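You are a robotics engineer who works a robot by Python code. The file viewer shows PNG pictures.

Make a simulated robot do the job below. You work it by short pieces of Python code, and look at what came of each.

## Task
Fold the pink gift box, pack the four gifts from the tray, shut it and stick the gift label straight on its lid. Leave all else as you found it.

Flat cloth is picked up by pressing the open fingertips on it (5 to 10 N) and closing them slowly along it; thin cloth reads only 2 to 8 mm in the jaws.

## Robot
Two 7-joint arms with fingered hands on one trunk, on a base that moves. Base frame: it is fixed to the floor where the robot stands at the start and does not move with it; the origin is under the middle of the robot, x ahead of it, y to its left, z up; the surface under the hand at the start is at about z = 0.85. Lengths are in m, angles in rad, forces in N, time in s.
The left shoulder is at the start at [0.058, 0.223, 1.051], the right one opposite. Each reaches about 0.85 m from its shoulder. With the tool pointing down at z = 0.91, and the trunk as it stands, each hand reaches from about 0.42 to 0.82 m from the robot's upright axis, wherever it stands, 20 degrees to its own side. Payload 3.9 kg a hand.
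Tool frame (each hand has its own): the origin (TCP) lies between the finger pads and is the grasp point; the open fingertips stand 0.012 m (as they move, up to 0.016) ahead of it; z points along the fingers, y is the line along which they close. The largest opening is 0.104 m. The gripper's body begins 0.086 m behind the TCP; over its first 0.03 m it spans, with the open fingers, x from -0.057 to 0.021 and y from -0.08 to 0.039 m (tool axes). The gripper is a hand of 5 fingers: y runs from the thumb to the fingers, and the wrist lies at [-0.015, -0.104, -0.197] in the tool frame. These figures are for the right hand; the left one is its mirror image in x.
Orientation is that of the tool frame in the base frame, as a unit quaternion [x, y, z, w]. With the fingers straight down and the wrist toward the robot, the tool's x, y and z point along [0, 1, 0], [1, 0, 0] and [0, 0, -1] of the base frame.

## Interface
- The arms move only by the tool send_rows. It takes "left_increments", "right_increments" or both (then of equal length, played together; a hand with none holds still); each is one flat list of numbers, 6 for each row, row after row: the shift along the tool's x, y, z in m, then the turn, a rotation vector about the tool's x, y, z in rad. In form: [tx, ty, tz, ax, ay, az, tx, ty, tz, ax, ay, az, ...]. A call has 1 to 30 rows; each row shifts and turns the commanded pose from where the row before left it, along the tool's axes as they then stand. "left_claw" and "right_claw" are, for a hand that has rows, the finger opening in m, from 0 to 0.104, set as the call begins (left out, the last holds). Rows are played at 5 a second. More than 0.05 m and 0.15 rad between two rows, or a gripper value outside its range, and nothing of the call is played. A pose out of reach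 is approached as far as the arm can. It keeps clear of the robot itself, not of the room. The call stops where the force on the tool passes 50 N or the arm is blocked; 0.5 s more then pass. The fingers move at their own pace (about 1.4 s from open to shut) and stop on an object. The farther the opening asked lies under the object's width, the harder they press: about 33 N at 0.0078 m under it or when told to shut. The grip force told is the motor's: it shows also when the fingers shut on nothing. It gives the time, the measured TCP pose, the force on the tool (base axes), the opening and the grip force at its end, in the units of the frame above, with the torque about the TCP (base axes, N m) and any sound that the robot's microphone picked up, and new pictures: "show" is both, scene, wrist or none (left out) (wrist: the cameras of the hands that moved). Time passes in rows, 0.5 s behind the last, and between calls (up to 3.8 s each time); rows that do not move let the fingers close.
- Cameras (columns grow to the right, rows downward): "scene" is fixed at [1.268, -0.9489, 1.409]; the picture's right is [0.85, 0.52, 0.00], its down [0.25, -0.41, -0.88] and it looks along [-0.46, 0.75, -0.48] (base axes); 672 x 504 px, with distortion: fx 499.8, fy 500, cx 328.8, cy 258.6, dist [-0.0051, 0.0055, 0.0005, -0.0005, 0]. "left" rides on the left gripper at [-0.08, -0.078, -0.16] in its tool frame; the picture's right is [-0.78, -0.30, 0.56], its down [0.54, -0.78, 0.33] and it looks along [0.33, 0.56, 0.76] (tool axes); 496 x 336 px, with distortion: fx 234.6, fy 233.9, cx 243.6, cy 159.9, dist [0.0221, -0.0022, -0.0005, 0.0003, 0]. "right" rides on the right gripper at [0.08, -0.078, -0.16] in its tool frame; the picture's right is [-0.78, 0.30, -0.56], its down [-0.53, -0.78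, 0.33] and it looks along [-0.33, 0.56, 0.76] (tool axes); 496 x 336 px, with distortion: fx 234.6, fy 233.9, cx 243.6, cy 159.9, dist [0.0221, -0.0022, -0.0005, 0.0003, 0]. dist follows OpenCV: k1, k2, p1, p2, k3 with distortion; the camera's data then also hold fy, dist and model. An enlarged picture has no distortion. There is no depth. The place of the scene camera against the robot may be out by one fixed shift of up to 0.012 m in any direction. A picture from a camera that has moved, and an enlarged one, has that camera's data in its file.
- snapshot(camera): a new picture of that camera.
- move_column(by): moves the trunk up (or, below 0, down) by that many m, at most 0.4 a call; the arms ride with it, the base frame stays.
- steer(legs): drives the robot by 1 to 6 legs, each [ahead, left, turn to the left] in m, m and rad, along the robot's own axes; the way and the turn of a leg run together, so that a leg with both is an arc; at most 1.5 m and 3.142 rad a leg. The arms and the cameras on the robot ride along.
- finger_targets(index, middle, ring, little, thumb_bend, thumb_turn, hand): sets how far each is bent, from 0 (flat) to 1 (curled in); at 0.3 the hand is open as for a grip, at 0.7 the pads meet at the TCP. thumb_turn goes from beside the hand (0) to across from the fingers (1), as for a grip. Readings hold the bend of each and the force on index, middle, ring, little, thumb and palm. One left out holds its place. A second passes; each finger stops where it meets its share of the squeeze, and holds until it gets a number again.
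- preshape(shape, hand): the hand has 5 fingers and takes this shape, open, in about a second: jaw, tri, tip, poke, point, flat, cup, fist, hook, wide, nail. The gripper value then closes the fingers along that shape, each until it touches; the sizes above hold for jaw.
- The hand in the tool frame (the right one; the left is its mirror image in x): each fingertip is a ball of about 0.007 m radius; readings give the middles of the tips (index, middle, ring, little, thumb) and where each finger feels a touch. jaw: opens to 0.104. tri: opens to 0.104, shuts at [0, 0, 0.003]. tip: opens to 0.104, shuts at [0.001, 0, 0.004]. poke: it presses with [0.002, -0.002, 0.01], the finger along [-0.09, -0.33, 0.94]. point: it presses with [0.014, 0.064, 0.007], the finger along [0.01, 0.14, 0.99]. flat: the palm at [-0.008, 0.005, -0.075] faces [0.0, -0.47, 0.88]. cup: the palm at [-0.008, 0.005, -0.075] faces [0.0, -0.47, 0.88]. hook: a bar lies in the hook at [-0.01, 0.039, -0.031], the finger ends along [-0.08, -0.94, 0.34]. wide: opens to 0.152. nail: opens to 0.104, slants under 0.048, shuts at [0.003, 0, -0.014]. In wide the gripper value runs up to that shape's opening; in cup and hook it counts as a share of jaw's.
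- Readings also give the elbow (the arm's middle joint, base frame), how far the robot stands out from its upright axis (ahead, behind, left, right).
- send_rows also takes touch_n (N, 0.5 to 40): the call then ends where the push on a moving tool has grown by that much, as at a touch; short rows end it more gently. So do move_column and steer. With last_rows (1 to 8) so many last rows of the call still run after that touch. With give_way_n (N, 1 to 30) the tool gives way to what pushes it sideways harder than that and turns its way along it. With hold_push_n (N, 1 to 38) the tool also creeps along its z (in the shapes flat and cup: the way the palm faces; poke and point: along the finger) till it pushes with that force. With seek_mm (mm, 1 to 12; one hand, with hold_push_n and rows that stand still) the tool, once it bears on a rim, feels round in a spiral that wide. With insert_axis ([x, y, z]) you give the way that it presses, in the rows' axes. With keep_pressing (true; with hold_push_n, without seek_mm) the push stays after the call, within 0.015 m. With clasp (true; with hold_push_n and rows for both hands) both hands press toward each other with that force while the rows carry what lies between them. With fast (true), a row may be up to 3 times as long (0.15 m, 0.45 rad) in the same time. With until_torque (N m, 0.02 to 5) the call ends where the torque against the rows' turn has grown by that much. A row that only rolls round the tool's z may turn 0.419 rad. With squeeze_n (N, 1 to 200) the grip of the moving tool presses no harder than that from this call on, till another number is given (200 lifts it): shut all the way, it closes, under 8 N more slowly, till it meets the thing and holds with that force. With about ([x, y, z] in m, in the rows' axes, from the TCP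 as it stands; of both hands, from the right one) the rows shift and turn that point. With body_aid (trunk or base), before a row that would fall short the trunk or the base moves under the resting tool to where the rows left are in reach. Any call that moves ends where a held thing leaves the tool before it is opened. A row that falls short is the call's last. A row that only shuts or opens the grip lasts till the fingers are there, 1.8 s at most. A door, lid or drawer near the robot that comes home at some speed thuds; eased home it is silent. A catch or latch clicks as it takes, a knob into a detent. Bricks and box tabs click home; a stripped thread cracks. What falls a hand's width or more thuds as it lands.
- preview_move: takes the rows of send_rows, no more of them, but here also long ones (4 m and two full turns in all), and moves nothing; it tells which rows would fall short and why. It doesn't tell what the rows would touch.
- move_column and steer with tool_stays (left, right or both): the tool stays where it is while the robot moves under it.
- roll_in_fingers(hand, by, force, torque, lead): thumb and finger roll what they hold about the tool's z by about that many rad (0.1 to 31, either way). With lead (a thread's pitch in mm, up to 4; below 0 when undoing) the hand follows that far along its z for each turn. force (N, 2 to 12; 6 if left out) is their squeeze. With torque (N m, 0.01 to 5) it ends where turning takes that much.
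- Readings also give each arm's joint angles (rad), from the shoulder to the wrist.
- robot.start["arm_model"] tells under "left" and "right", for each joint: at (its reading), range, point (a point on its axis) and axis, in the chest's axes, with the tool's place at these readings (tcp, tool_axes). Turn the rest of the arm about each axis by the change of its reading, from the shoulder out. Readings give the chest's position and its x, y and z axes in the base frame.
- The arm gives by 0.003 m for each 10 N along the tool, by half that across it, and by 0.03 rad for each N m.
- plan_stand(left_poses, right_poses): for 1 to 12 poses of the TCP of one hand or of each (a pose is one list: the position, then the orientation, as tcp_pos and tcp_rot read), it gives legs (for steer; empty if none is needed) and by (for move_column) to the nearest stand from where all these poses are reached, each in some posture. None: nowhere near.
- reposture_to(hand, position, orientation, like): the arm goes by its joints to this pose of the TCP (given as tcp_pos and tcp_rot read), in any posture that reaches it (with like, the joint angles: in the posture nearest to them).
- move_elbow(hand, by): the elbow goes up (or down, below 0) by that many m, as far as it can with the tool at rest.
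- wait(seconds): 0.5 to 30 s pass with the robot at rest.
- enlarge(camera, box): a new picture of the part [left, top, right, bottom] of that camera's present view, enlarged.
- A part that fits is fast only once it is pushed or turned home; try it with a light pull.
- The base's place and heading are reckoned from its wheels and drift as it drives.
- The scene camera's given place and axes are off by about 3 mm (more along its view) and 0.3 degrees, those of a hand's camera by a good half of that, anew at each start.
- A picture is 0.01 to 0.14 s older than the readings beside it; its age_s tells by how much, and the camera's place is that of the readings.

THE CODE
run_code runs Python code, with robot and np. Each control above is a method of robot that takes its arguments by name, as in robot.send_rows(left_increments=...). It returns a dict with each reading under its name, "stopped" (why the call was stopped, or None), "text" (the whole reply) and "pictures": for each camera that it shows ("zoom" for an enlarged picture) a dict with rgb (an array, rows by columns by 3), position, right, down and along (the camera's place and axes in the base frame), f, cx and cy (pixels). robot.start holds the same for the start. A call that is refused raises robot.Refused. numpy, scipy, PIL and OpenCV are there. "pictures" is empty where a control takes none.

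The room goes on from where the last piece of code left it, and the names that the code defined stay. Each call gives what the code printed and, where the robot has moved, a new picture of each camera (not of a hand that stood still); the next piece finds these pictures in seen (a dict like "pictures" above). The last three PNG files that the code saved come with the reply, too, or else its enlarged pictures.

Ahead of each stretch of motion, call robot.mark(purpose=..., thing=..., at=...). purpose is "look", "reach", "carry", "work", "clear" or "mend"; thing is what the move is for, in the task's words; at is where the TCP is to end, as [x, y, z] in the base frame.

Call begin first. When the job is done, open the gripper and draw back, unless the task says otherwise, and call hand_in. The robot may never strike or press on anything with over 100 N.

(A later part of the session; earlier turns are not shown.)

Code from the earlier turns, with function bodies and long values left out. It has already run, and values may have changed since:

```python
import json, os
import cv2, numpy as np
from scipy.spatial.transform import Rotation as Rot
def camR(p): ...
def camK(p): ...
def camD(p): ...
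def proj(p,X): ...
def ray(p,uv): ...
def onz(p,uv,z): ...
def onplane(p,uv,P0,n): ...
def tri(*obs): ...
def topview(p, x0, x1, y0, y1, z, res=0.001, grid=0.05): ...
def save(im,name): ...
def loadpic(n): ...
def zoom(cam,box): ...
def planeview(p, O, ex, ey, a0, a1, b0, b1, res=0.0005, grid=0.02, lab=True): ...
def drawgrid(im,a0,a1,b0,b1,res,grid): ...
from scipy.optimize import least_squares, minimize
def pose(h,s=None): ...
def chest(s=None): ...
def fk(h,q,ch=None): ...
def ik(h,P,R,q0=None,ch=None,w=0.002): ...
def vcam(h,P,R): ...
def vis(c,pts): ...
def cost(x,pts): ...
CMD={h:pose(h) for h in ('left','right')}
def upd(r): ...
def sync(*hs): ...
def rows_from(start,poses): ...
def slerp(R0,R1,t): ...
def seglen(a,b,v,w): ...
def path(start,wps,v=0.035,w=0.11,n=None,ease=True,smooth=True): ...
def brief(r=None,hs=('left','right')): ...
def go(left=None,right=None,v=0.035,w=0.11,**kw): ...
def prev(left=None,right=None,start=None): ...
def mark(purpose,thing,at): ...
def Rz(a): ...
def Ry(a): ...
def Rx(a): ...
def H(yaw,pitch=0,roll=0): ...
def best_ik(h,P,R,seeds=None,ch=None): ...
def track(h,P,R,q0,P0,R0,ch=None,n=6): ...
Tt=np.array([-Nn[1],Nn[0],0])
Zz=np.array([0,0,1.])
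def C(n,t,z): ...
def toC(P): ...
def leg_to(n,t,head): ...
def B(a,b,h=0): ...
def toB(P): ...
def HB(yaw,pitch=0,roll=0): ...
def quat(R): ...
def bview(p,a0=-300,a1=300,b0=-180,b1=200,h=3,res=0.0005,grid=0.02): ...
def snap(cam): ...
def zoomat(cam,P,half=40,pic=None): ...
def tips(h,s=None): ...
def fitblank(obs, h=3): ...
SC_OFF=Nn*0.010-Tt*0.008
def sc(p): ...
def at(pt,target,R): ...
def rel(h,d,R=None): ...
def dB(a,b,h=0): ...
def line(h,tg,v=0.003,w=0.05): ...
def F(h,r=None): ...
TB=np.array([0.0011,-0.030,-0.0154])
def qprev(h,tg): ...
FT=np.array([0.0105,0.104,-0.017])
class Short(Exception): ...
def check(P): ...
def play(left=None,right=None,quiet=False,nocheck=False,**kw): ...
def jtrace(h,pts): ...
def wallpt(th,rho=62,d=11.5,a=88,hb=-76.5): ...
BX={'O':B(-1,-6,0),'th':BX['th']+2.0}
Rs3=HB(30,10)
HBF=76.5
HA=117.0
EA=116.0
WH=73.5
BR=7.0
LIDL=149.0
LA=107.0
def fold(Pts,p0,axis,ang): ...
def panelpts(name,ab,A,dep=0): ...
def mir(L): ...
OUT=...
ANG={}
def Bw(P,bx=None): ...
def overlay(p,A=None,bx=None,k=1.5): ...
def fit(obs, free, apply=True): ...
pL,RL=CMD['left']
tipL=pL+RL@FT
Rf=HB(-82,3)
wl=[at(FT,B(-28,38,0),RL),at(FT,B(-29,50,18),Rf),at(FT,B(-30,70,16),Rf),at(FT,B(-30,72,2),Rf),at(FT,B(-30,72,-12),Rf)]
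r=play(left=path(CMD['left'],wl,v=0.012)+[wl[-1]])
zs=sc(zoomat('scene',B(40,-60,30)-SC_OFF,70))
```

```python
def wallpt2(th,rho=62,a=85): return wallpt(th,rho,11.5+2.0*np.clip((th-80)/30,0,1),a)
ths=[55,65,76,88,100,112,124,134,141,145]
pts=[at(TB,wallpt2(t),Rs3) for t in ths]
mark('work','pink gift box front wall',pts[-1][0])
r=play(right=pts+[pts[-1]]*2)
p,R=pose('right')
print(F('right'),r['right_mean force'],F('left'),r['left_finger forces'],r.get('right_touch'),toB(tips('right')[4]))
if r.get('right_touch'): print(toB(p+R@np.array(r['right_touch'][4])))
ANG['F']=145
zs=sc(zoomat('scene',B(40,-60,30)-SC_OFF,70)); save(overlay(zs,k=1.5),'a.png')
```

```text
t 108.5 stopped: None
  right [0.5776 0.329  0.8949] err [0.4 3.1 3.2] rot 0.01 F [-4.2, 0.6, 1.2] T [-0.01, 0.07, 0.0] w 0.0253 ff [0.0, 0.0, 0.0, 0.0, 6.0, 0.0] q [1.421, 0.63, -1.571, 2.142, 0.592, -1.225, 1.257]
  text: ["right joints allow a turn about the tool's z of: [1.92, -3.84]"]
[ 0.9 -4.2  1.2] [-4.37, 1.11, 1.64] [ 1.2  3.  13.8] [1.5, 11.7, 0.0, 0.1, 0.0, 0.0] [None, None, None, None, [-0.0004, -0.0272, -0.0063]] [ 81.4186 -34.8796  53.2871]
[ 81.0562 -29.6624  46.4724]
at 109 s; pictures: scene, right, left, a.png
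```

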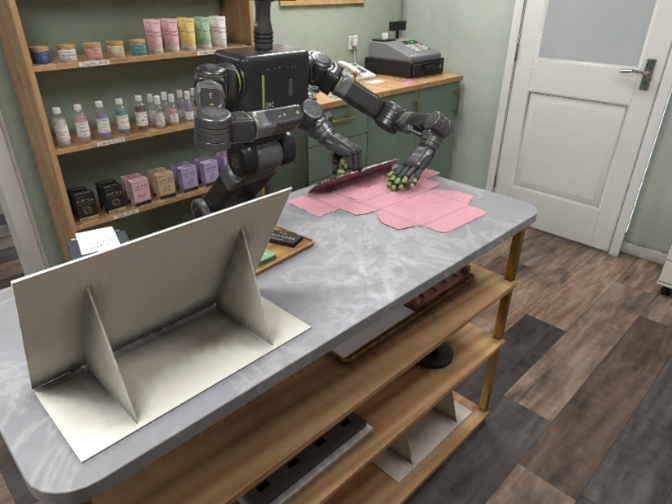

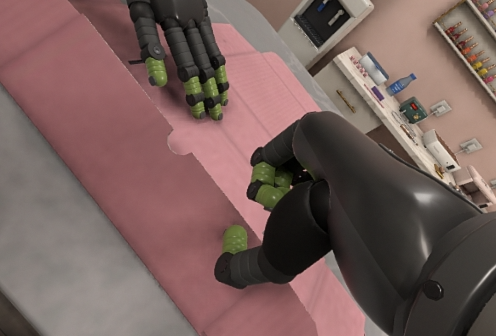

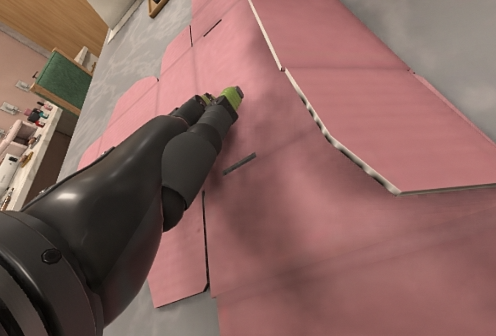

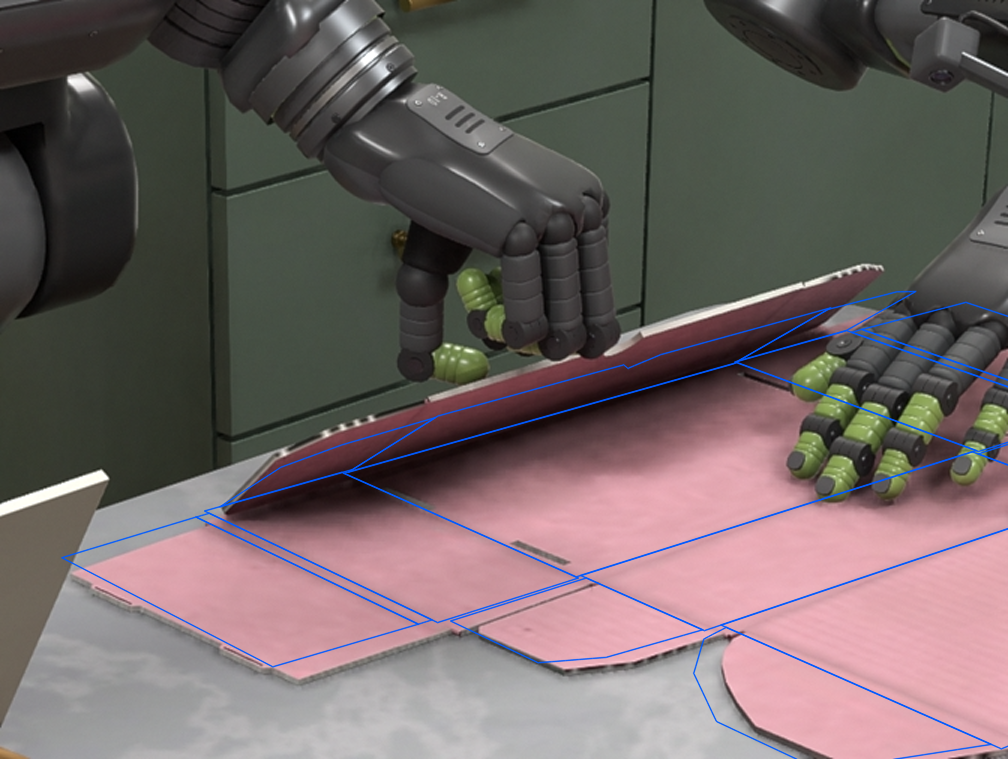

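```python
k=1/1.5; pl=snap('left'); pr=snap('right')
fit([(zs,(541*k,552*k),'base',(112.7,40.7)),(zs,(594*k,585*k),'base',(117,78.5)),(zs,(735*k,635*k),'lid',(107,151)),(zs,(428*k,403*k),'F',(116,-151)),(zs,(803*k,287*k),'F',(-116,-151)),(zs,(298*k,677*k),'R3',(270.5,72)),(zs,(72*k,574*k),'R3',(270.5,-72)),(pl,(239,163),'base',(-112.7,40.7)),(pl,(281,70),'F',(-116,-151))],['F','pose'])
c=toB(p+R@np.array(r['right_touch'][4])); print(c,np.hypot(c[1]+76.5,c[2]-5),np.degrees(np.arctan2(c[2]-5,-76.5-c[1])))
print(toB(tips('left')))
save(overlay(zs),'a.png'); save(zoomat('scene',B(185,-76,10)-SC_OFF,20)['rgb'],'b.png')
```

```text
fit {'F': 137.5} [5.  0.6 3.5] res [2.2 1.1 3.9 0.5 0.8 1.1 2.2 1.8 1.4]
[ 74.0755 -34.7631  46.4724] 58.838168324913894 135.18209776722762
[[-33.3244  53.5941   7.019 ]
 [-24.4639  78.5182   5.0671]
 [-37.2841  98.5049   8.565 ]
 [-63.3078 118.2762  14.205 ]
 [-72.6717  20.2998  25.0588]]
at 109 s; pictures: a.png, b.png
```

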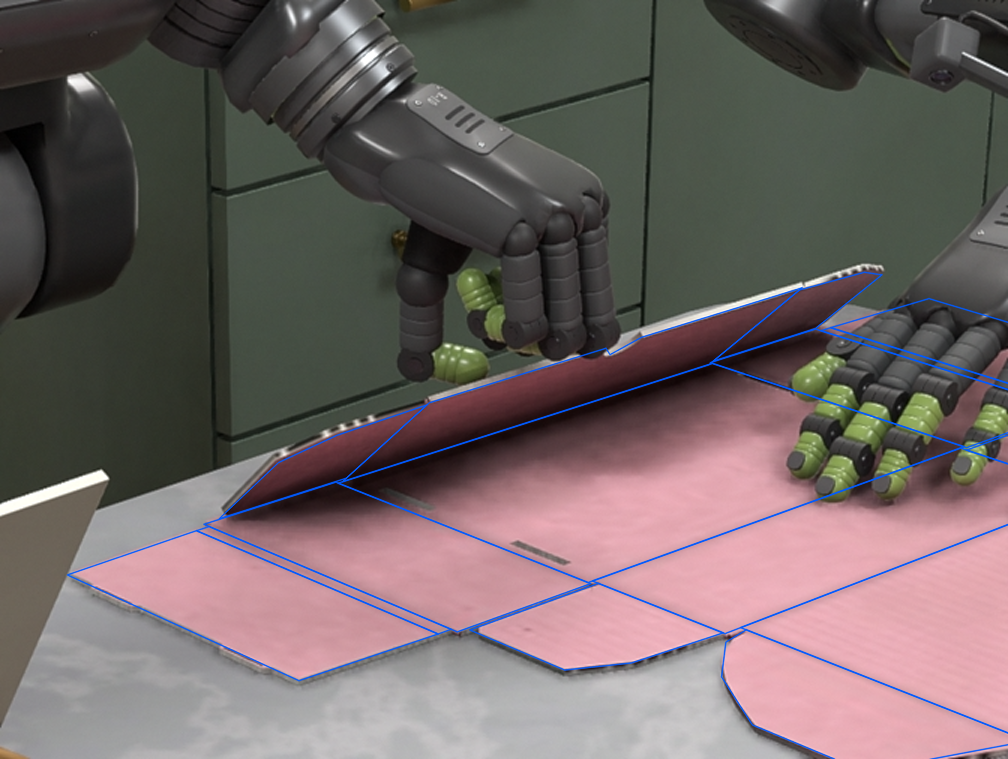

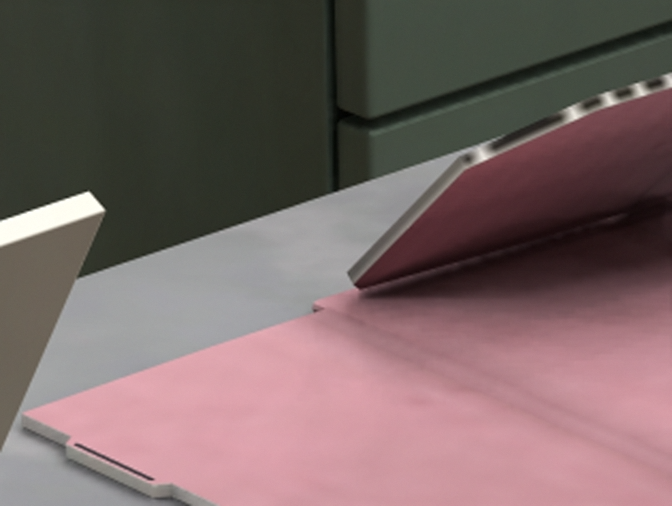

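```python
c0=toB(tips('right')[4]); print(c0, toB(wallpt2(137.5,60,76)))
p0_,R_=CMD['right']; pts=[]
base=wallpt2(137.5,60,76)
for i,t in enumerate((141,145,149,153,157)):
    pts.append((p0_+wallpt2(t,60-0.5*(i+1),76)-base,R_))
r=play(right=pts+[pts[-1]]*2)
p,R=pose('right')
print(F('right'),r['right_mean force'],F('left'),r['left_finger forces'],r.get('right_touch'),toB(tips('right')[4]))
c=toB(p+R@np.array(r['right_touch'][4])); print(c,np.hypot(c[1]+76.5,c[2]-5),np.degrees(np.arctan2(c[2]-5,-76.5-c[1])))
ANG['F']=155
zs=sc(zoomat('scene',B(40,-60,30)-SC_OFF,70)); save(overlay(zs,k=1.5),'a.png')
```

```text
[ 74.1223 -39.9927  53.2871] [ 76.     -41.3838  55.4887]
t 110.5 stopped: None
  right [0.587  0.3246 0.8859] err [-2.2  2.2  9.8] rot 0.011 F [-11.7, 0.5, 17.2] T [-0.09, 0.42, -0.03] w 0.0253 ff [0.1, 0.1, 0.0, 0.0, 26.3, 0.1] q [1.426, 0.623, -1.593, 2.091, 0.595, -1.176, 1.243]
  text: ["right joints allow a turn about the tool's z of: [1.92, -0.873]"]
[  2.9 -11.4  17.2] [-13.06, 0.24, 16.81] [ 0.8  4.1 12.1] [0.3, 12.5, 0.1, 0.0, 0.1, 0.1] [None, None, None, None, [-0.0011, -0.0269, -0.006]] [ 76.3659 -31.1214  44.8639]
[ 76.1778 -23.8208  37.3394] 61.81369768476615 148.4544702748463
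at 110 s; pictures: scene, right, a.png
```

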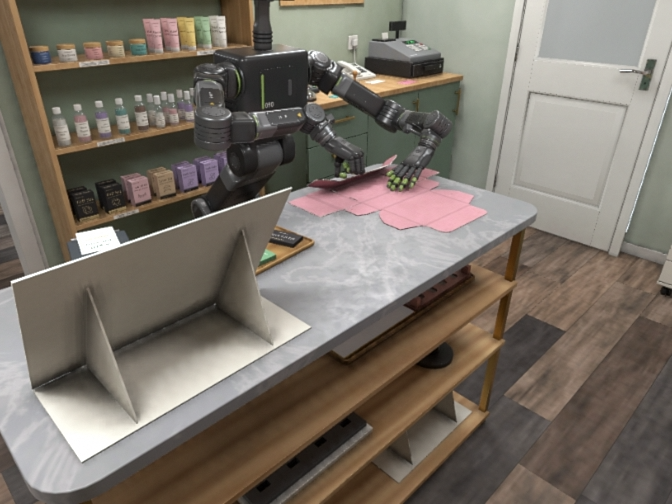

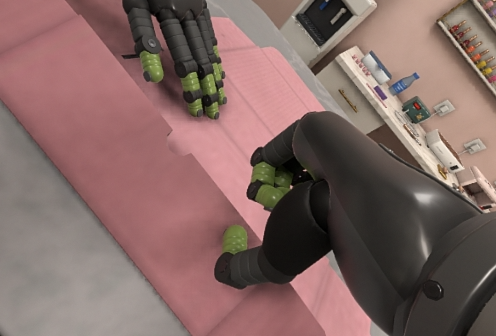

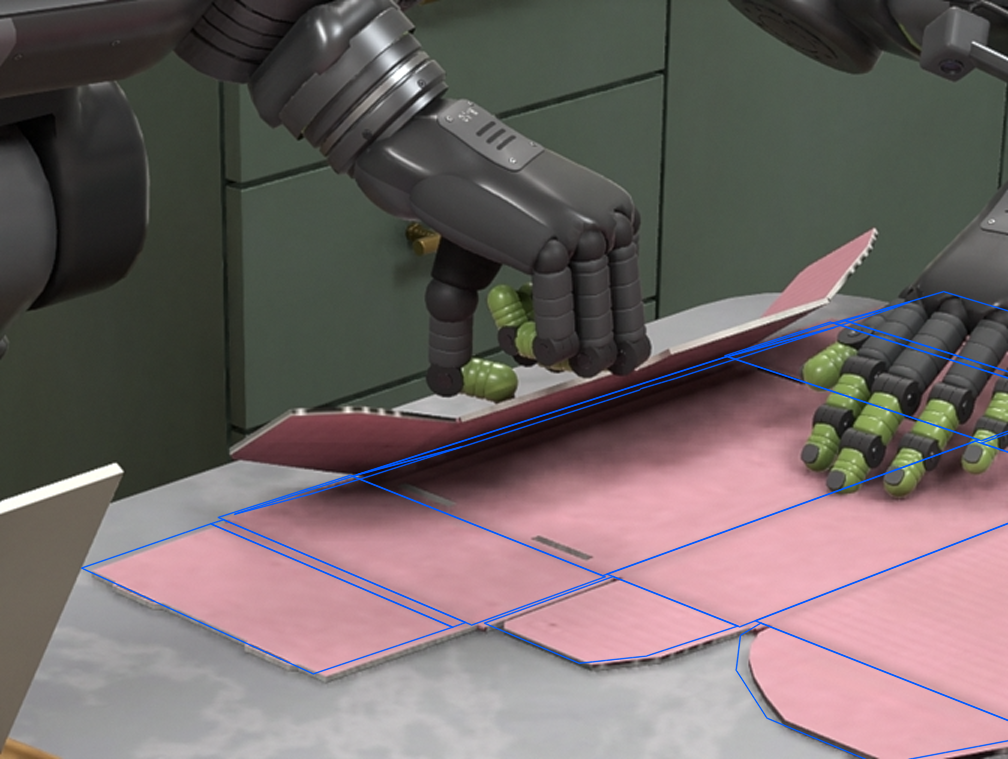

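```python
mark('clear','pink gift box front wall',at(TB,wallpt(55,a=78),Rs3)[0])
r=play(right=[at(TB,wallpt2(t,62,78),Rs3) for t in (146,136,124,110,96,83,72,63,57)]); print(F('right'),r.get('right_touch'),F('left'))
ANG['F']=70
zs=sc(zoomat('scene',B(40,-60,30)-SC_OFF,70)); save(overlay(zs,k=1.5),'a.png')
```

```text
t 112.8 stopped: None
  right [0.501  0.3505 0.8933] err [1.6 1.6 2.5] rot 0.008 F [-0.8, 0.4, 2.4] T [0.04, -0.02, -0.01] w 0.025 ff [3.3, 0.1, 0.1, 0.0, 0.1, 0.0] q [1.393, 0.614, -1.614, 2.395, 0.49, -1.438, 1.426]
  text: ["right joints allow a turn about the tool's z of: [1.396, -4.363]"]
[-0.2 -0.9  2.4] [[0.0055, 0.0021, -0.0281], None, None, None, None] [ 0.   1.4 14.1]
at 113 s; pictures: scene, right, a.png
```

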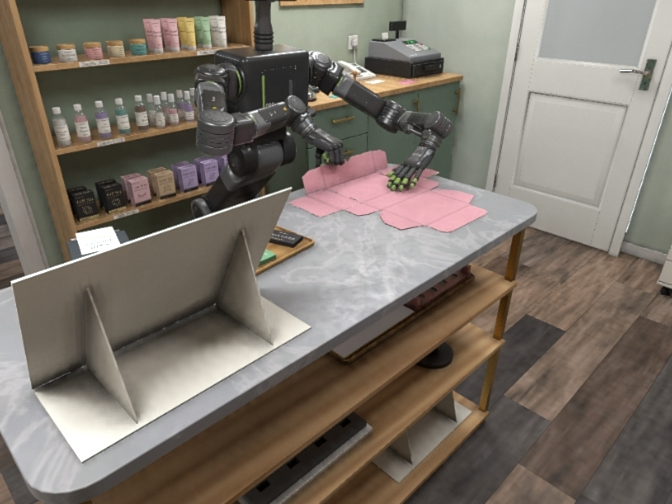

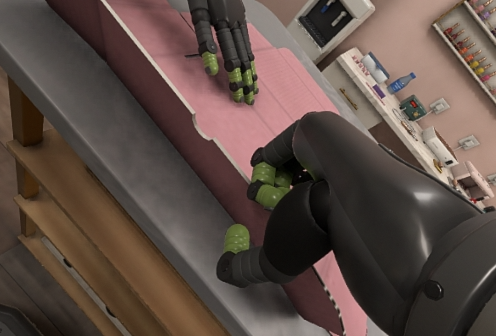

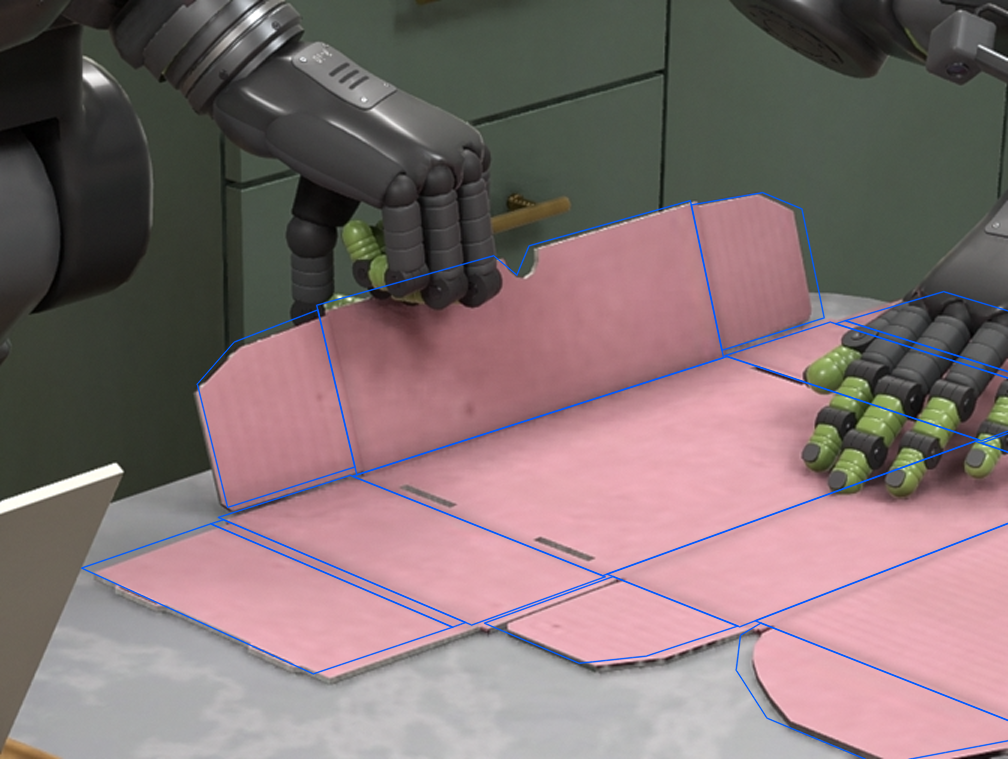

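```python
r=go(right=[rel('right',dB(5,8,38))],v=0.015)
zs=sc(zoomat('scene',B(40,-60,30)-SC_OFF,70)); save(zs['rgb'],'a.png')
```

```text
t 114.4 stopped: None
  right [0.5087 0.3434 0.9303] err [3.1 1.5 1.5] rot 0.008 F [-0.5, 0.3, 0.4] T [0.0, 0.02, 0.0] w 0.0244 ff [0.0, 0.1, 0.0, 0.1, 0.0, 0.0] q [1.475, 0.635, -1.546, 2.398, 0.628, -1.438, 1.391]
  text: ["right joints allow a turn about the tool's z of: [1.571, -4.363]"]
at 114 s; pictures: scene, right, a.png
```

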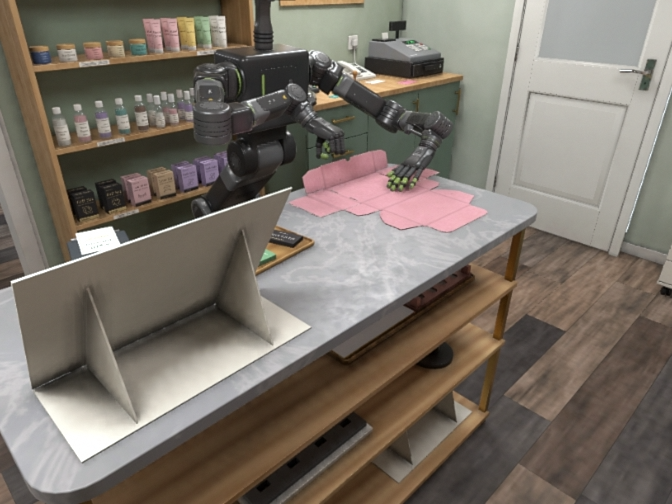

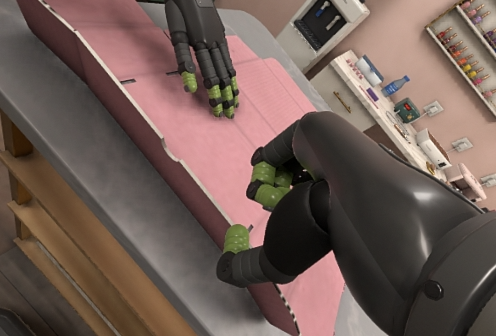

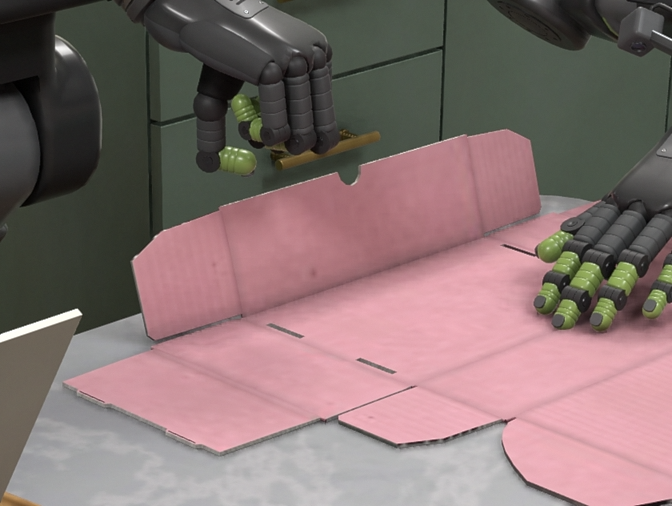

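```python
pl=snap('left'); pr=snap('right')
fit([(zs,(377,366),'base',(112.7,40.7)),(zs,(286,331),'base',(112.7,-40.7)),(zs,(414,386),'base',(117,78.5)),(zs,(513,419),'lid',(107,151)),(zs,(219,208),'F',(116,-151)),(zs,(465,136),'F',(-116,-151)),(zs,(221,452),'R3',(270.5,72)),(zs,(64,381),'R3',(270.5,-72)),(zs,(133,260),'eFR',(188,-133)),(zs,(529,138),'eFL',(-188,-133))],['F','eFR','eFL','pose'])
print(toC(BX['O']),BX['th'])
save(overlay(pr,k=2),'a.png'); save(overlay(pl,k=2),'b.png'); save(overlay(sc(zoom('scene',[270,130,510,260]))),'c.png')
```

```text
fit {'F': 71.3, 'eFR': -5.9, 'eFL': -6.6} [-0.8  5.3  0.7] res [0.9 0.8 0.7 2.3 1.7 1.2 0.4 1.2 0.5 2.1]
[0.4952 0.524  0.85  ] -15.926428993288836
at 114 s; pictures: a.png, b.png, c.png
```

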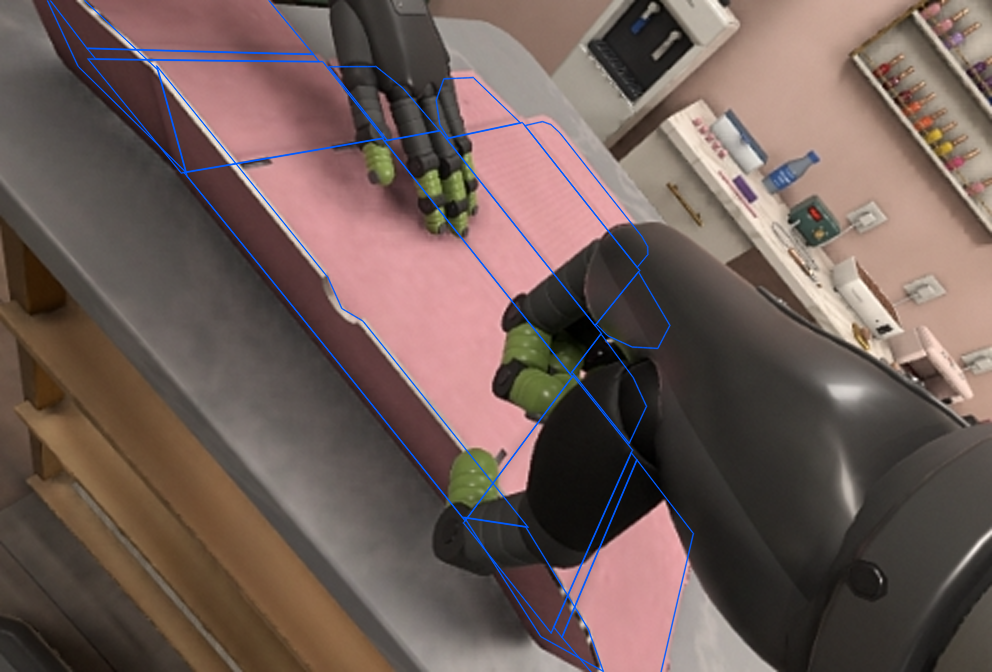

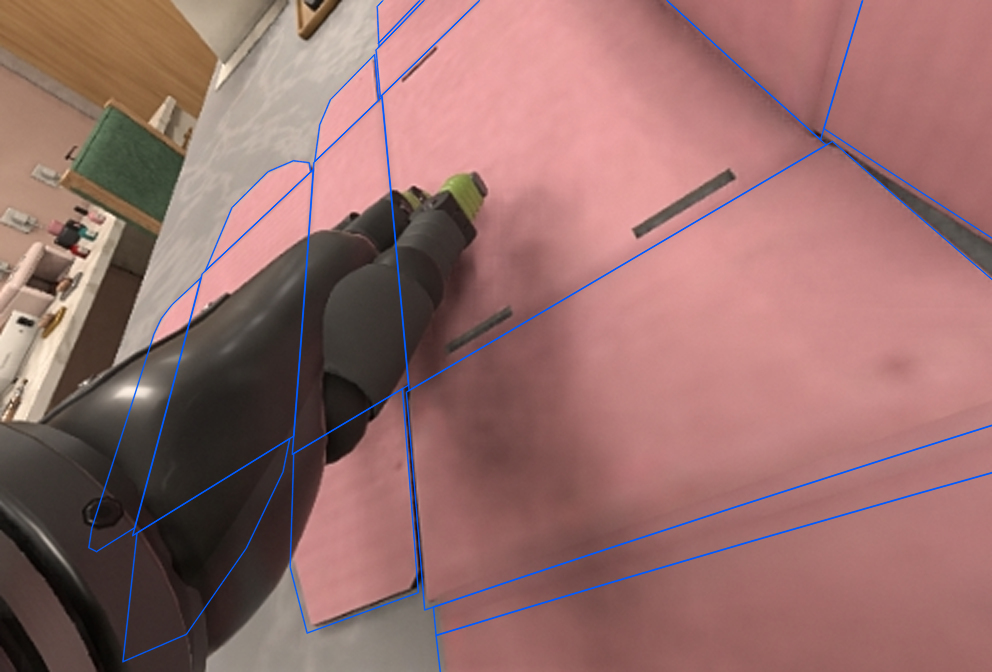

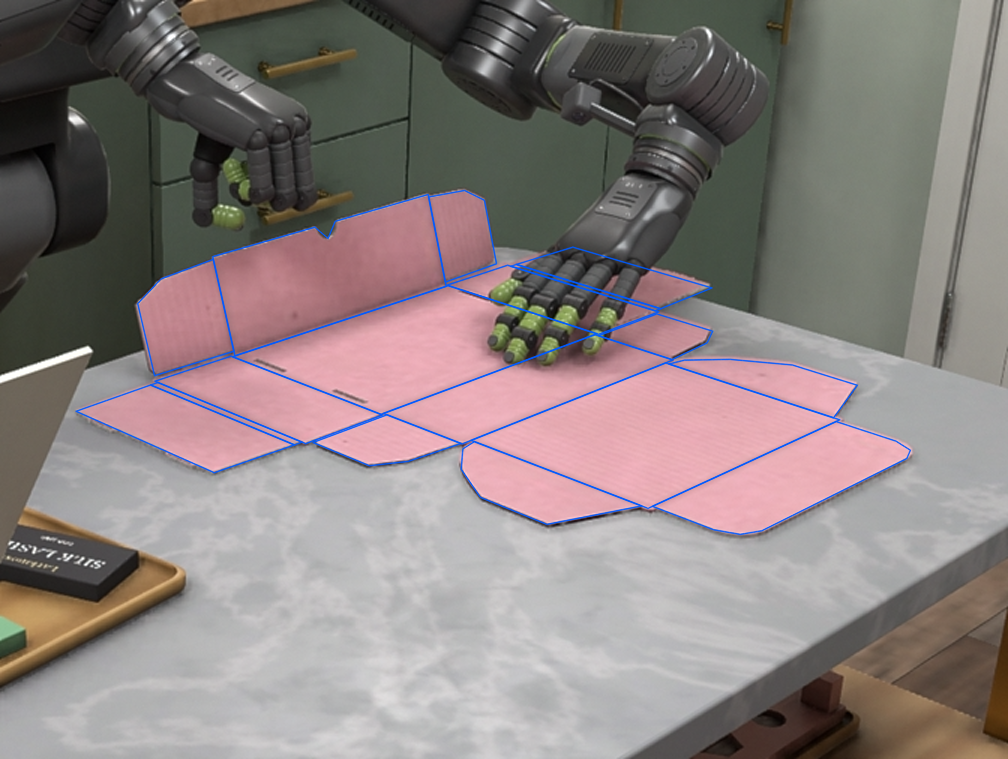

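```python
ps=snap('scene')
w=toC(onz(ps,[(615,262),(668,281),(640,271)],0.0)); print('wall',w)
tw=w[:,1].mean()
for uv in [(463,77),(460,82)]:
    print(toC(onplane(ps,[uv],Tt*tw,Tt)))
for z in (0.85,0.9,0.95): print(z,toC(onz(ps,[(305,108),(463,75)],z)))
save(zoom('scene',[230,40,500,240])['rgb'],'a.png')
print(sorted(os.listdir('pics'))[-8:])
for fn in sorted(os.listdir('pics')):
    if fn.endswith('left.json'):
        j=json.load(open('pics/'+fn)); print(fn,np.round(j['position'],3),end='; ')
```

```text
wall [[0.8113 2.3667 0.    ]
 [1.0911 2.3478 0.    ]
 [0.9481 2.357  0.    ]]
[[-0.3371  2.3572  0.9003]]
[[-0.3546  2.3572  0.8677]]
0.85 [[-0.5311  1.1726  0.85  ]
 [-0.565   2.7285  0.85  ]]
0.9 [[-0.3526  1.0137  0.9   ]
 [-0.3835  2.4304  0.9   ]]
0.95 [[-0.1741  0.8548  0.95  ]
 [-0.202   2.1324  0.95  ]]
['284_right.json', '284_right.png', '285_zoom.json', '285_zoom.png', '286_scene.json', '286_scene.png', '287_zoom.json', '287_zoom.png']
000_left.json [0.391 0.117 1.28 ]; 001_left.json [0.391 0.117 1.28 ]; 022_left.json [0.392 0.117 1.278]; 038_left.json [0.553 0.486 1.277]; 043_left.json [0.552 0.487 1.277]; 046_left.json [0.553 0.487 1.277]; 048_left.json [0.552 0.487 1.278]; 051_left.json [0.552 0.487 1.278]; 059_left.json [0.553 0.487 1.277]; 064_left.json [0.553 0.487 1.277]; 070_left.json [0.553 0.487 1.277]; 074_left.json [0.552 0.487 1.277]; 080_left.json [0.582 0.471 1.261]; 084_left.json [0.676 0.388 1.026]; 088_left.json [0.676 0.388 1.026]; 090_left.json [0.676 0.388 1.026]; 100_left.json [0.678 0.391 1.001]; 106_left.json [0.679 0.393 1.002]; 110_left.json [0.678 0.396 0.998]; 116_left.json [0.678 0.396 0.998]; 122_left.json [0.677 0.396 0.998]; 131_left.json [0.678 0.394 0.997]; 133_left.json [0.678 0.394 0.997]; 137_left.json [0.678 0.394 0.998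]; 151_left.json [0.678 0.394 0.998]; 159_left.json [0.594 0.588 0.967]; 160_left.json [0.594 0.588 0.967]; 165_left.json [0.651 0.551 1.034]; 167_left.json [0.651 0.551 1.034]; 172_left.json [0.61  0.604 0.984]; 173_left.json [0.61  0.604 0.984]; 176_left.json [0.589 0.62  0.972]; 179_left.json [0.534 0.657 0.971]; 181_left.json [0.534 0.657 0.971]; 184_left.json [0.534 0.654 1.047]; 188_left.json [0.534 0.654 1.047]; 194_left.json [0.592 0.618 1.02 ]; 203_left.json [0.592 0.618 1.02 ]; 206_left.json [0.608 0.608 1.016]; 211_left.json [0.616 0.603 0.978]; 215_left.json [0.616 0.603 0.978]; 221_left.json [0.614 0.602 0.978]; 225_left.json [0.614 0.602 0.978]; 234_left.json [0.59  0.615 0.964]; 237_left.json [0.59  0.615 0.964]; 243_left.json [0.59  0.616 0.962]; 248_left.json [0.589 0.616 0.963]; 253_left.json [0.59  0.616 0.962]; 258_left.json [0.633 0.602 0.974]; 263_left.json [0.634 0.599 0.975]; 264_left.json [0.634 0.599 0.975]; 272_left.json [0.631 0.598 0.976]; 277_left.json [0.637 0.6   0.974]; 282_left.json [0.637 0.599 0.974]; 283_left.json [0.637 0.599 0.974];
at 114 s; pictures: a.png
```

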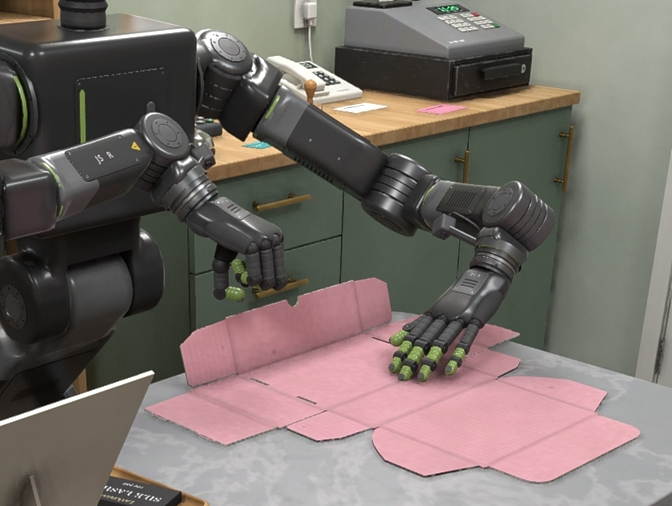

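```python
pL,RL=CMD['left']; print(toB(pL+RL@FT),toB(tips('left')))
dv=C(0.52,0.642,0.85)-BX['O']
p1=pL+dB(0,0,-9)
mark('carry','pink gift box',pL+dv)
r=play(left=[(pL+dB(0,0,-5),RL),(p1,RL)]+path((p1,RL),[(p1+dv*1.03,RL)],v=0.012)); print(F('left'))
BX['O']=BX['O']+dv
zs=sc(zoom('scene',[290,130,530,260])); save(overlay(zs),'c.png'); pr=snap('right'); pl=snap('left'); save(overlay(pl,k=2),'b.png')
```

```text
[-29.0219  68.5226 -12.    ] [[-31.9149  48.698    8.1629]
 [-23.8054  71.0422   4.701 ]
 [-35.1915  93.77     9.2412]
 [-60.7856 112.9593  15.4   ]
 [-71.5431  16.09    25.9463]]
t 117.7 stopped: None
  left [0.7496 0.5985 0.8221] err [-0.5 -9.2 15.5] rot 0.077 F [-3.7, -7.7, 22.5] T [-2.01, 0.27, -0.28] w 0.0958 ff [4.7, 16.2, 1.6, 0.0, 0.0, 0.0] q [1.038, 0.634, -0.705, 0.929, 1.679, -1.538, -1.484]
  text: ["left joints allow a turn about the tool's z of: [0.698, -4.189]"]
[ 8.4 -1.4 22.5]
at 118 s; pictures: scene, left, c.png, b.png
```

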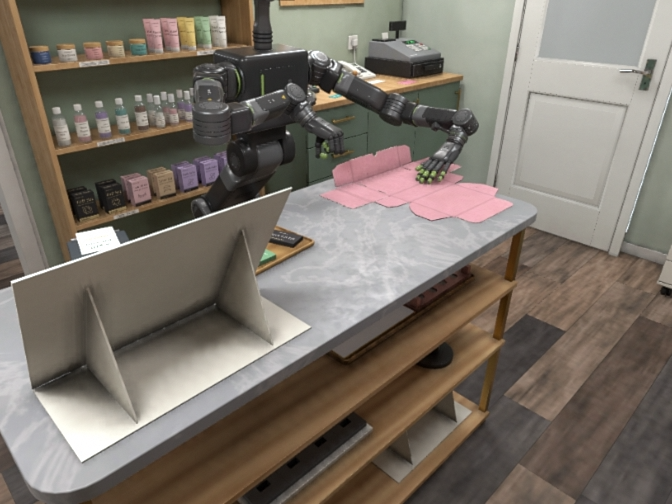

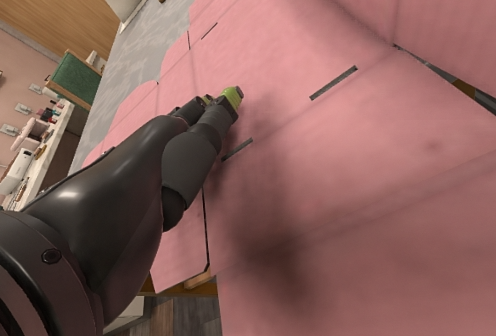

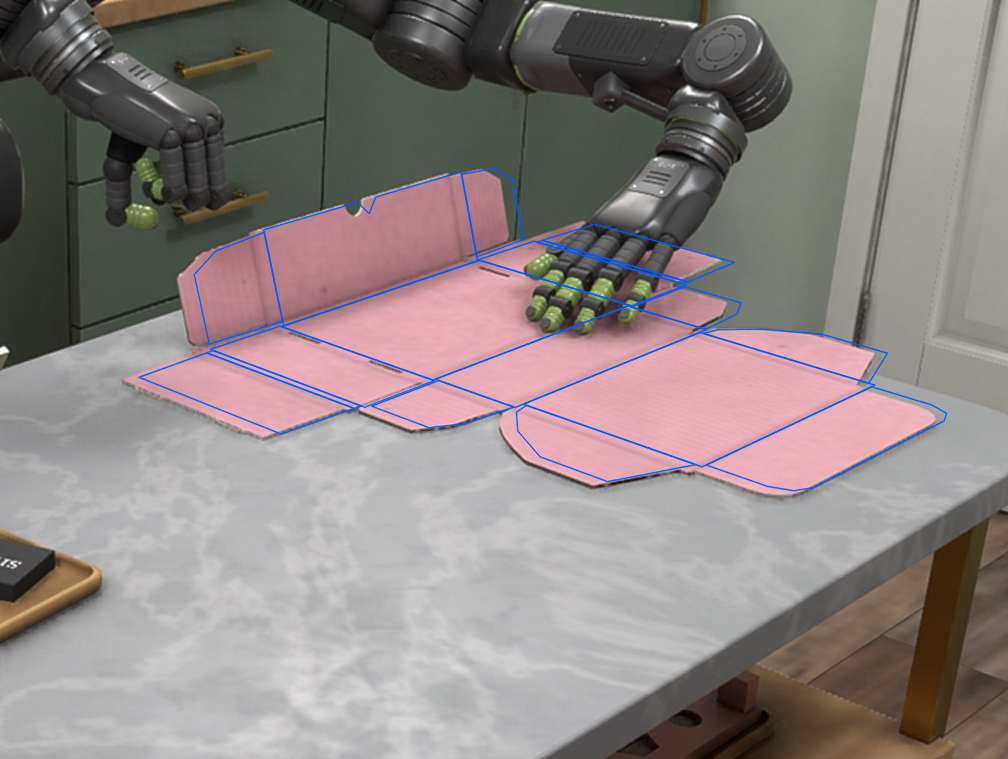

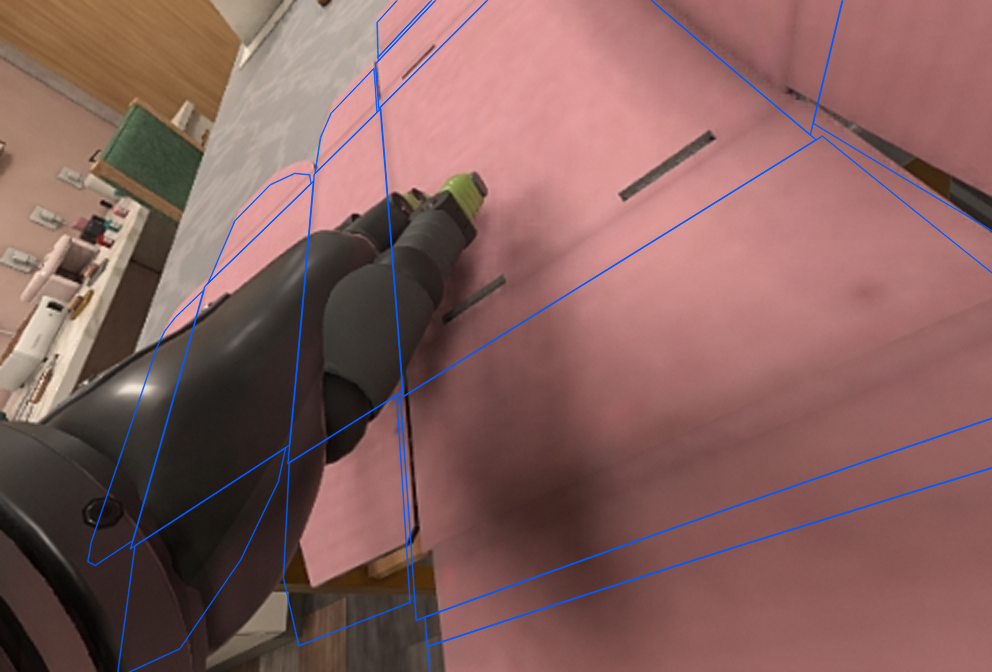

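```python
k=1/1.5
fit([(zs,(422*k,384*k),'base',(117,78.5)),(zs,(513*k,409*k),'lid',(107,151)),(zs,(249*k,234*k),'F',(116,-151)),(zs,(449*k,174*k),'F',(-116,-151)),(zs,(265*k,436*k),'R3',(270.5,72)),(zs,(123*k,380*k),'R3',(270.5,-72)),(zs,(594*k,485*k),'dR',(172,271)),(zs,(873*k,351*k),'dL',(-172,271)),(pl,(333.5,83),'base',(-112.7,-40.7)),(pl,(237,150),'base',(-112.7,40.7))],['F','pose'])
print(toC(BX['O']),BX['th'],toC(B(-172,216)),toC(B(-172,271)))
print(toC(onz(zs,[(940*k,397*k),(980*k,412*k)],0.85)))
```

```text
fit {'F': 75.0} [14.8 -3.3  0.8] res [0.6 2.3 1.6 1.4 2.2 1.6 0.6 2.3 1.3 1.6]
[0.5163 0.6273 0.85  ] -15.152532057491907 [0.7345 0.7964 0.85  ] [0.7895 0.7957 0.85  ]
[[0.8632 0.7597 0.85  ]
 [0.8965 0.7536 0.85  ]]
at 118 s; pictures: none, as the robot has not moved
```

```python
def handcaps(shape,w=0.104):
    mc={'i':(0.008,0.030,-0.083),'m':(-0.012,0.030,-0.085),'r':(-0.031,0.025,-0.085),'l':(-0.048,0.015,-0.085)}
    caps=[('cuff',(-0.013,-0.045,-0.125),(-0.015,-0.104,-0.197),0.036),('cam',(0.08,-0.078,-0.16),(0.08,-0.082,-0.168),0.024),('camarm',(0.075,-0.085,-0.17),(0.0,-0.10,-0.195),0.008)]
    for k,m_ in mc.items(): caps.append(('palm',m_,(-0.013+0.5*(m_[0]+0.02),-0.03,-0.115),0.012))
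    curl={'i':[(0.006,0.02,-0.034),(0.005,-0.004,-0.033),(0.004,-0.012,-0.05)],'m':[(-0.011,0.022,-0.033),(-0.01,0.0,-0.029),(-0.009,-0.004,-0.047)],'r':[(-0.028,0.018,-0.038),(-0.026,-0.003,-0.036),(-0.025,-0.007,-0.055)],'l':[(-0.043,0.012,-0.048),(-0.039,-0.004,-0.046),(-0.037,-0.008,-0.062)]}
    y=w/2+0.007; fr=w/0.104
    jaw={k:[(x+0.002*(-1 if k!='i' else 1),0.03+0.032*fr+dy,-0.04+dz),(x,0.016+0.048*fr+dy,-0.014+dz),(x,y+dy,0.004+dz)] for k,x,dy,dz in (('i',0.006,0,0),('m',-0.011,0,0),('r',-0.028,0,-0.004),('l',-0.043,-0.002,-0.021))}
    if shape=='jaw': fg=jaw; th=[(0.005,-0.042,-0.095),(0.003,-0.035-0.015*fr,-0.055),(0.001,-0.022-0.04*fr,-0.02),(0,-y,0.002)]
    if shape=='poke': fg=dict(curl); fg['i']=[(0.005,0.026,-0.038),(0.003,0.011,-0.014),(0.002,0.0024,0.0038)]; th=[(0.005,-0.04,-0.095),(0.006,-0.04,-0.058),(0.008,-0.024,-0.03),(0.008,-0.002,-0.04)]
    if shape=='thumb': fg=curl; th=[(0.005,-0.042,-0.095),(0.003,-0.05,-0.053),(0.002,-0.055,-0.019),(0.001,-0.03,-0.0154)]
    if shape=='tip': fg=dict(curl); fg['i']=jaw['i']; th=[(0.005,-0.042,-0.095),(0.003,-0.035-0.015*fr,-0.055),(0.001,-0.022-0.04*fr,-0.02),(0,-y,0.002)]
    if shape=='flat':
        fg={k:[tuple(np.array(mc[k])+(np.array(t)-mc[k])*s) for s in (0.5,0.78,1)] for k,t in (('i',(0.011,0.095,-0.02)),('m',(-0.0105,0.102,-0.015)),('r',(-0.032,0.094,-0.018)),('l',(-0.055,0.07,-0.03)))}
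        th=[(0.012,-0.035,-0.095),(0.03,0.0,-0.075),(0.04,0.03,-0.06),(0.0445,0.055,-0.045)]
    for k,ps_ in fg.items():
        ch=[mc[k]]+ps_
        for j,rr in enumerate((0.009,0.008,0.0068)): caps.append((k+str(j),ch[j],ch[j+1],rr))
    for j,rr in enumerate((0.016,0.010,0.0088)): caps.append(('t'+str(j),th[j],th[j+1],rr))
    return caps
def handpts(h,P,R,shape,w=0.104):
    pts=[];rad=[];nm=[]
    for n_,a,b,rr in handcaps(shape,w):
        k=max(2,int(np.linalg.norm(np.array(a)-b)/0.006)+1)
        for q in np.linspace(a,b,k): pts.append(q*[(-1 if h=='left' else 1),1,1]); rad.append(rr); nm.append(n_)
    return P+np.array(pts)@R.T,np.array(rad)*1000,nm
def polydist(Q,poly):
    o=poly[0]; e1=poly[1]-o; e1/=np.linalg.norm(e1); nn=np.cross(e1,poly[2]-o); nn/=np.linalg.norm(nn); e2=np.cross(nn,e1)
    p2=np.c_[(poly-o)@e1,(poly-o)@e2].astype(np.float32); q=np.c_[(Q-o)@e1,(Q-o)@e2]; dn=(Q-o)@nn
    din=np.array([min(0,cv2.pointPolygonTest(p2,(float(x),float(y)),True)) for x,y in q])
    return np.hypot(dn,din)-1.5
def clear(h,P,R,shape,A=None,w=0.104,lim=12,skip=()):
    A={**ANG,**(A or {})}; W,rad,nm=handpts(h,P,R,shape,w); Q=toB(W); out={}
    for n_,o in OUT.items():
        if n_ in skip: continue
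        d=polydist(Q,panelpts(n_,o,A,1.5))-rad
        for i in np.argsort(d)[:40]:
            if d[i]<lim and (n_,nm[i]) not in out: out[(n_,nm[i])]=round(float(d[i]))
    c=toC(W)*1000; dt=np.sqrt(np.maximum(c[:,2]-850,0)**2+np.maximum(c[:,1]-771,0)**2+np.maximum(351-c[:,0],0)**2)-rad
    i=np.argmin(dt)
    if dt[i]<lim: out[('table',nm[i])]=round(float(dt[i]))
    return ' '.join('%s/%s:%d'%(k[0],k[1],v) for k,v in out.items())
def hh(hl,hr):
    A,ra,na=handpts('left',*hl); Bq,rb,nb=handpts('right',*hr)
    d=np.linalg.norm(A[:,None]-Bq[None],axis=2)*1000-ra[:,None]-rb[None]; i,j=np.unravel_index(d.argmin(),d.shape); return round(float(d[i,j])),na[i],nb[j]
PKR=np.array([0.0019,0.0024,0.0038])
for tip,yaw,pit in (((70,-30),90,35),((70,-30),75,35),((80,-32),78,38),((85,-35),80,40)):
    tg=at(PKR,B(*tip,9),HB(yaw,pit))
    print(tip,yaw,pit,[ (K,clear('right',*tg,'poke',{'K':K},lim=6,skip=('base',))) for K in (110,118,125)], jtrace('right',path(CMD['right'],[tg],n=6))[-1].round(2))
def Rzy(z,y):
    z=np.array(dB(*z)); z/=np.linalg.norm(z); y=np.array(dB(*y)); y=y-z*(y@z); y/=np.linalg.norm(y); return np.c_[np.cross(y,z),y,z]
def shake(s,tilt,yawf,elev):
    t,f,e=np.radians([tilt,yawf,elev]); return Rzy((s*np.cos(t)*np.cos(f),np.cos(t)*np.sin(f),-np.sin(t)),(0,np.cos(e),np.sin(e)))
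IL=np.array([-0.006,0.058,0.0035])
def Kpt(th,r_,a,d):
    t=np.radians(th); return B(a,76.5+r_*np.cos(t)+d*np.sin(t),1.5+r_*np.sin(t)-d*np.cos(t))
def lidpose(th):
    return at(IL,Kpt(th,150,np.interp(th,[0,15,40],[-151,-151,-138]),np.interp(th,[0,60,90],[15,12,9])),shake(1,np.interp(th,[0,90],[18,15]),np.interp(th,[0,90],[8,0]),np.interp(th,[0,90,125],[-32,0,10])))
pts=[lidpose(t) for t in (0,10,25,45,65,90,105,118)]
for t,tg in zip((0,10,25,45,65,90,105,118),pts): print(t,clear('left',*tg,'jaw',{'K':t},lim=6))
print(jtrace('left',path(CMD['left'],[pts[0]],n=6)+pts).round(2))
```

```text
(70, -30) 90 35 [(110, 'table/i2:2'), (118, 'lid/palm:-2 lid/l0:1 dR/palm:-2 dR/l0:1 table/i2:2'), (125, 'lid/palm:-10 lid/l0:-8 lid/r0:-1 dR/palm:-13 dR/l0:-9 dR/cuff:-4 dR/r0:0 table/i2:2')] [ 1.53  0.48 -2.    1.48  0.17  0.5   1.15  0.  ]
(70, -30) 75 35 [(110, 'table/i2:2'), (118, 'table/i2:2'), (125, 'lid/palm:4 dR/palm:-5 dR/l0:-2 table/i2:2')] [ 1.44  0.58 -1.88  1.71  0.42  0.1   0.88  0.01]
(80, -32) 78 38 [(110, 'table/i2:2'), (118, 'table/i2:2'), (125, 'dR/palm:-4 dR/l0:-1 table/i2:2')] [ 1.41  0.6  -1.86  1.67  0.32  0.22  0.94  0.  ]
(85, -35) 80 40 [(110, 'R1/t1:5 table/i2:2'), (118, 'R1/t1:5 table/i2:2'), (125, 'R1/t1:5 dR/palm:-1 dR/l0:2 table/i2:2')] [ 1.38  0.62 -1.84  1.65  0.27  0.3   0.96  0.  ]
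0 dL/i1:1 dL/i2:4 table/i2:-3
10 dL/i1:0 dL/i2:4 table/m2:1
25 dL/i1:-2 dL/i2:4 dL/i0:5
45 dL/i1:-3 dL/i0:-2 dL/i2:5
65 dL/i1:0 dL/i0:0 dL/i2:3
90 dL/m2:0 dL/i2:0 dL/r2:0 dL/i1:3 dL/m1:3 dL/i0:3 dL/r1:5
105 dL/r2:-6 dL/m2:-3 dL/i2:0 dL/r1:1 dL/m1:1 dL/i1:5 dL/i0:6
118 dL/r2:-8 dL/m2:-6 dL/r1:-2 dL/i2:-1 dL/m1:-1 dL/i1:5 dL/m0:5
[[ 1.11  0.6  -0.81  0.75  1.72 -1.51 -1.41  0.01]
 [ 1.24  0.47 -0.78  0.32  1.8  -1.52 -1.22  0.22]
 [ 1.26  0.44 -0.7   0.17  1.85 -1.43 -0.85  3.23]
 [ 1.16  0.49 -0.62  0.33  1.87 -1.26 -0.31  0.05]
 [ 1.01  0.58 -0.61  0.68  1.81 -1.02  0.34  0.04]
 [ 0.98  0.61 -0.62  0.78  1.76 -0.95  0.6   0.01]
 [ 0.97  0.6  -0.61  0.78  1.74 -0.95  0.6   0.  ]
 [ 0.97  0.62 -0.57  0.81  1.75 -0.98  0.56  0.  ]
 [ 0.95  0.66 -0.52  0.93  1.76 -0.99  0.55  0.  ]
 [ 0.87  0.73 -0.44  1.13  1.8  -1.    0.54  0.01]
 [ 0.74  0.8  -0.32  1.31  1.86 -1.02  0.49  0.01]
 [ 0.49  0.84 -0.08  1.52  1.95 -1.05  0.37  0.01]
 [ 0.31  0.81  0.09  1.63  1.96 -1.07  0.3   0.01]
 [ 0.18  0.74  0.22  1.7   1.97 -1.12  0.21  0.01]]
at 118 s; pictures: none, as the robot has not moved
```

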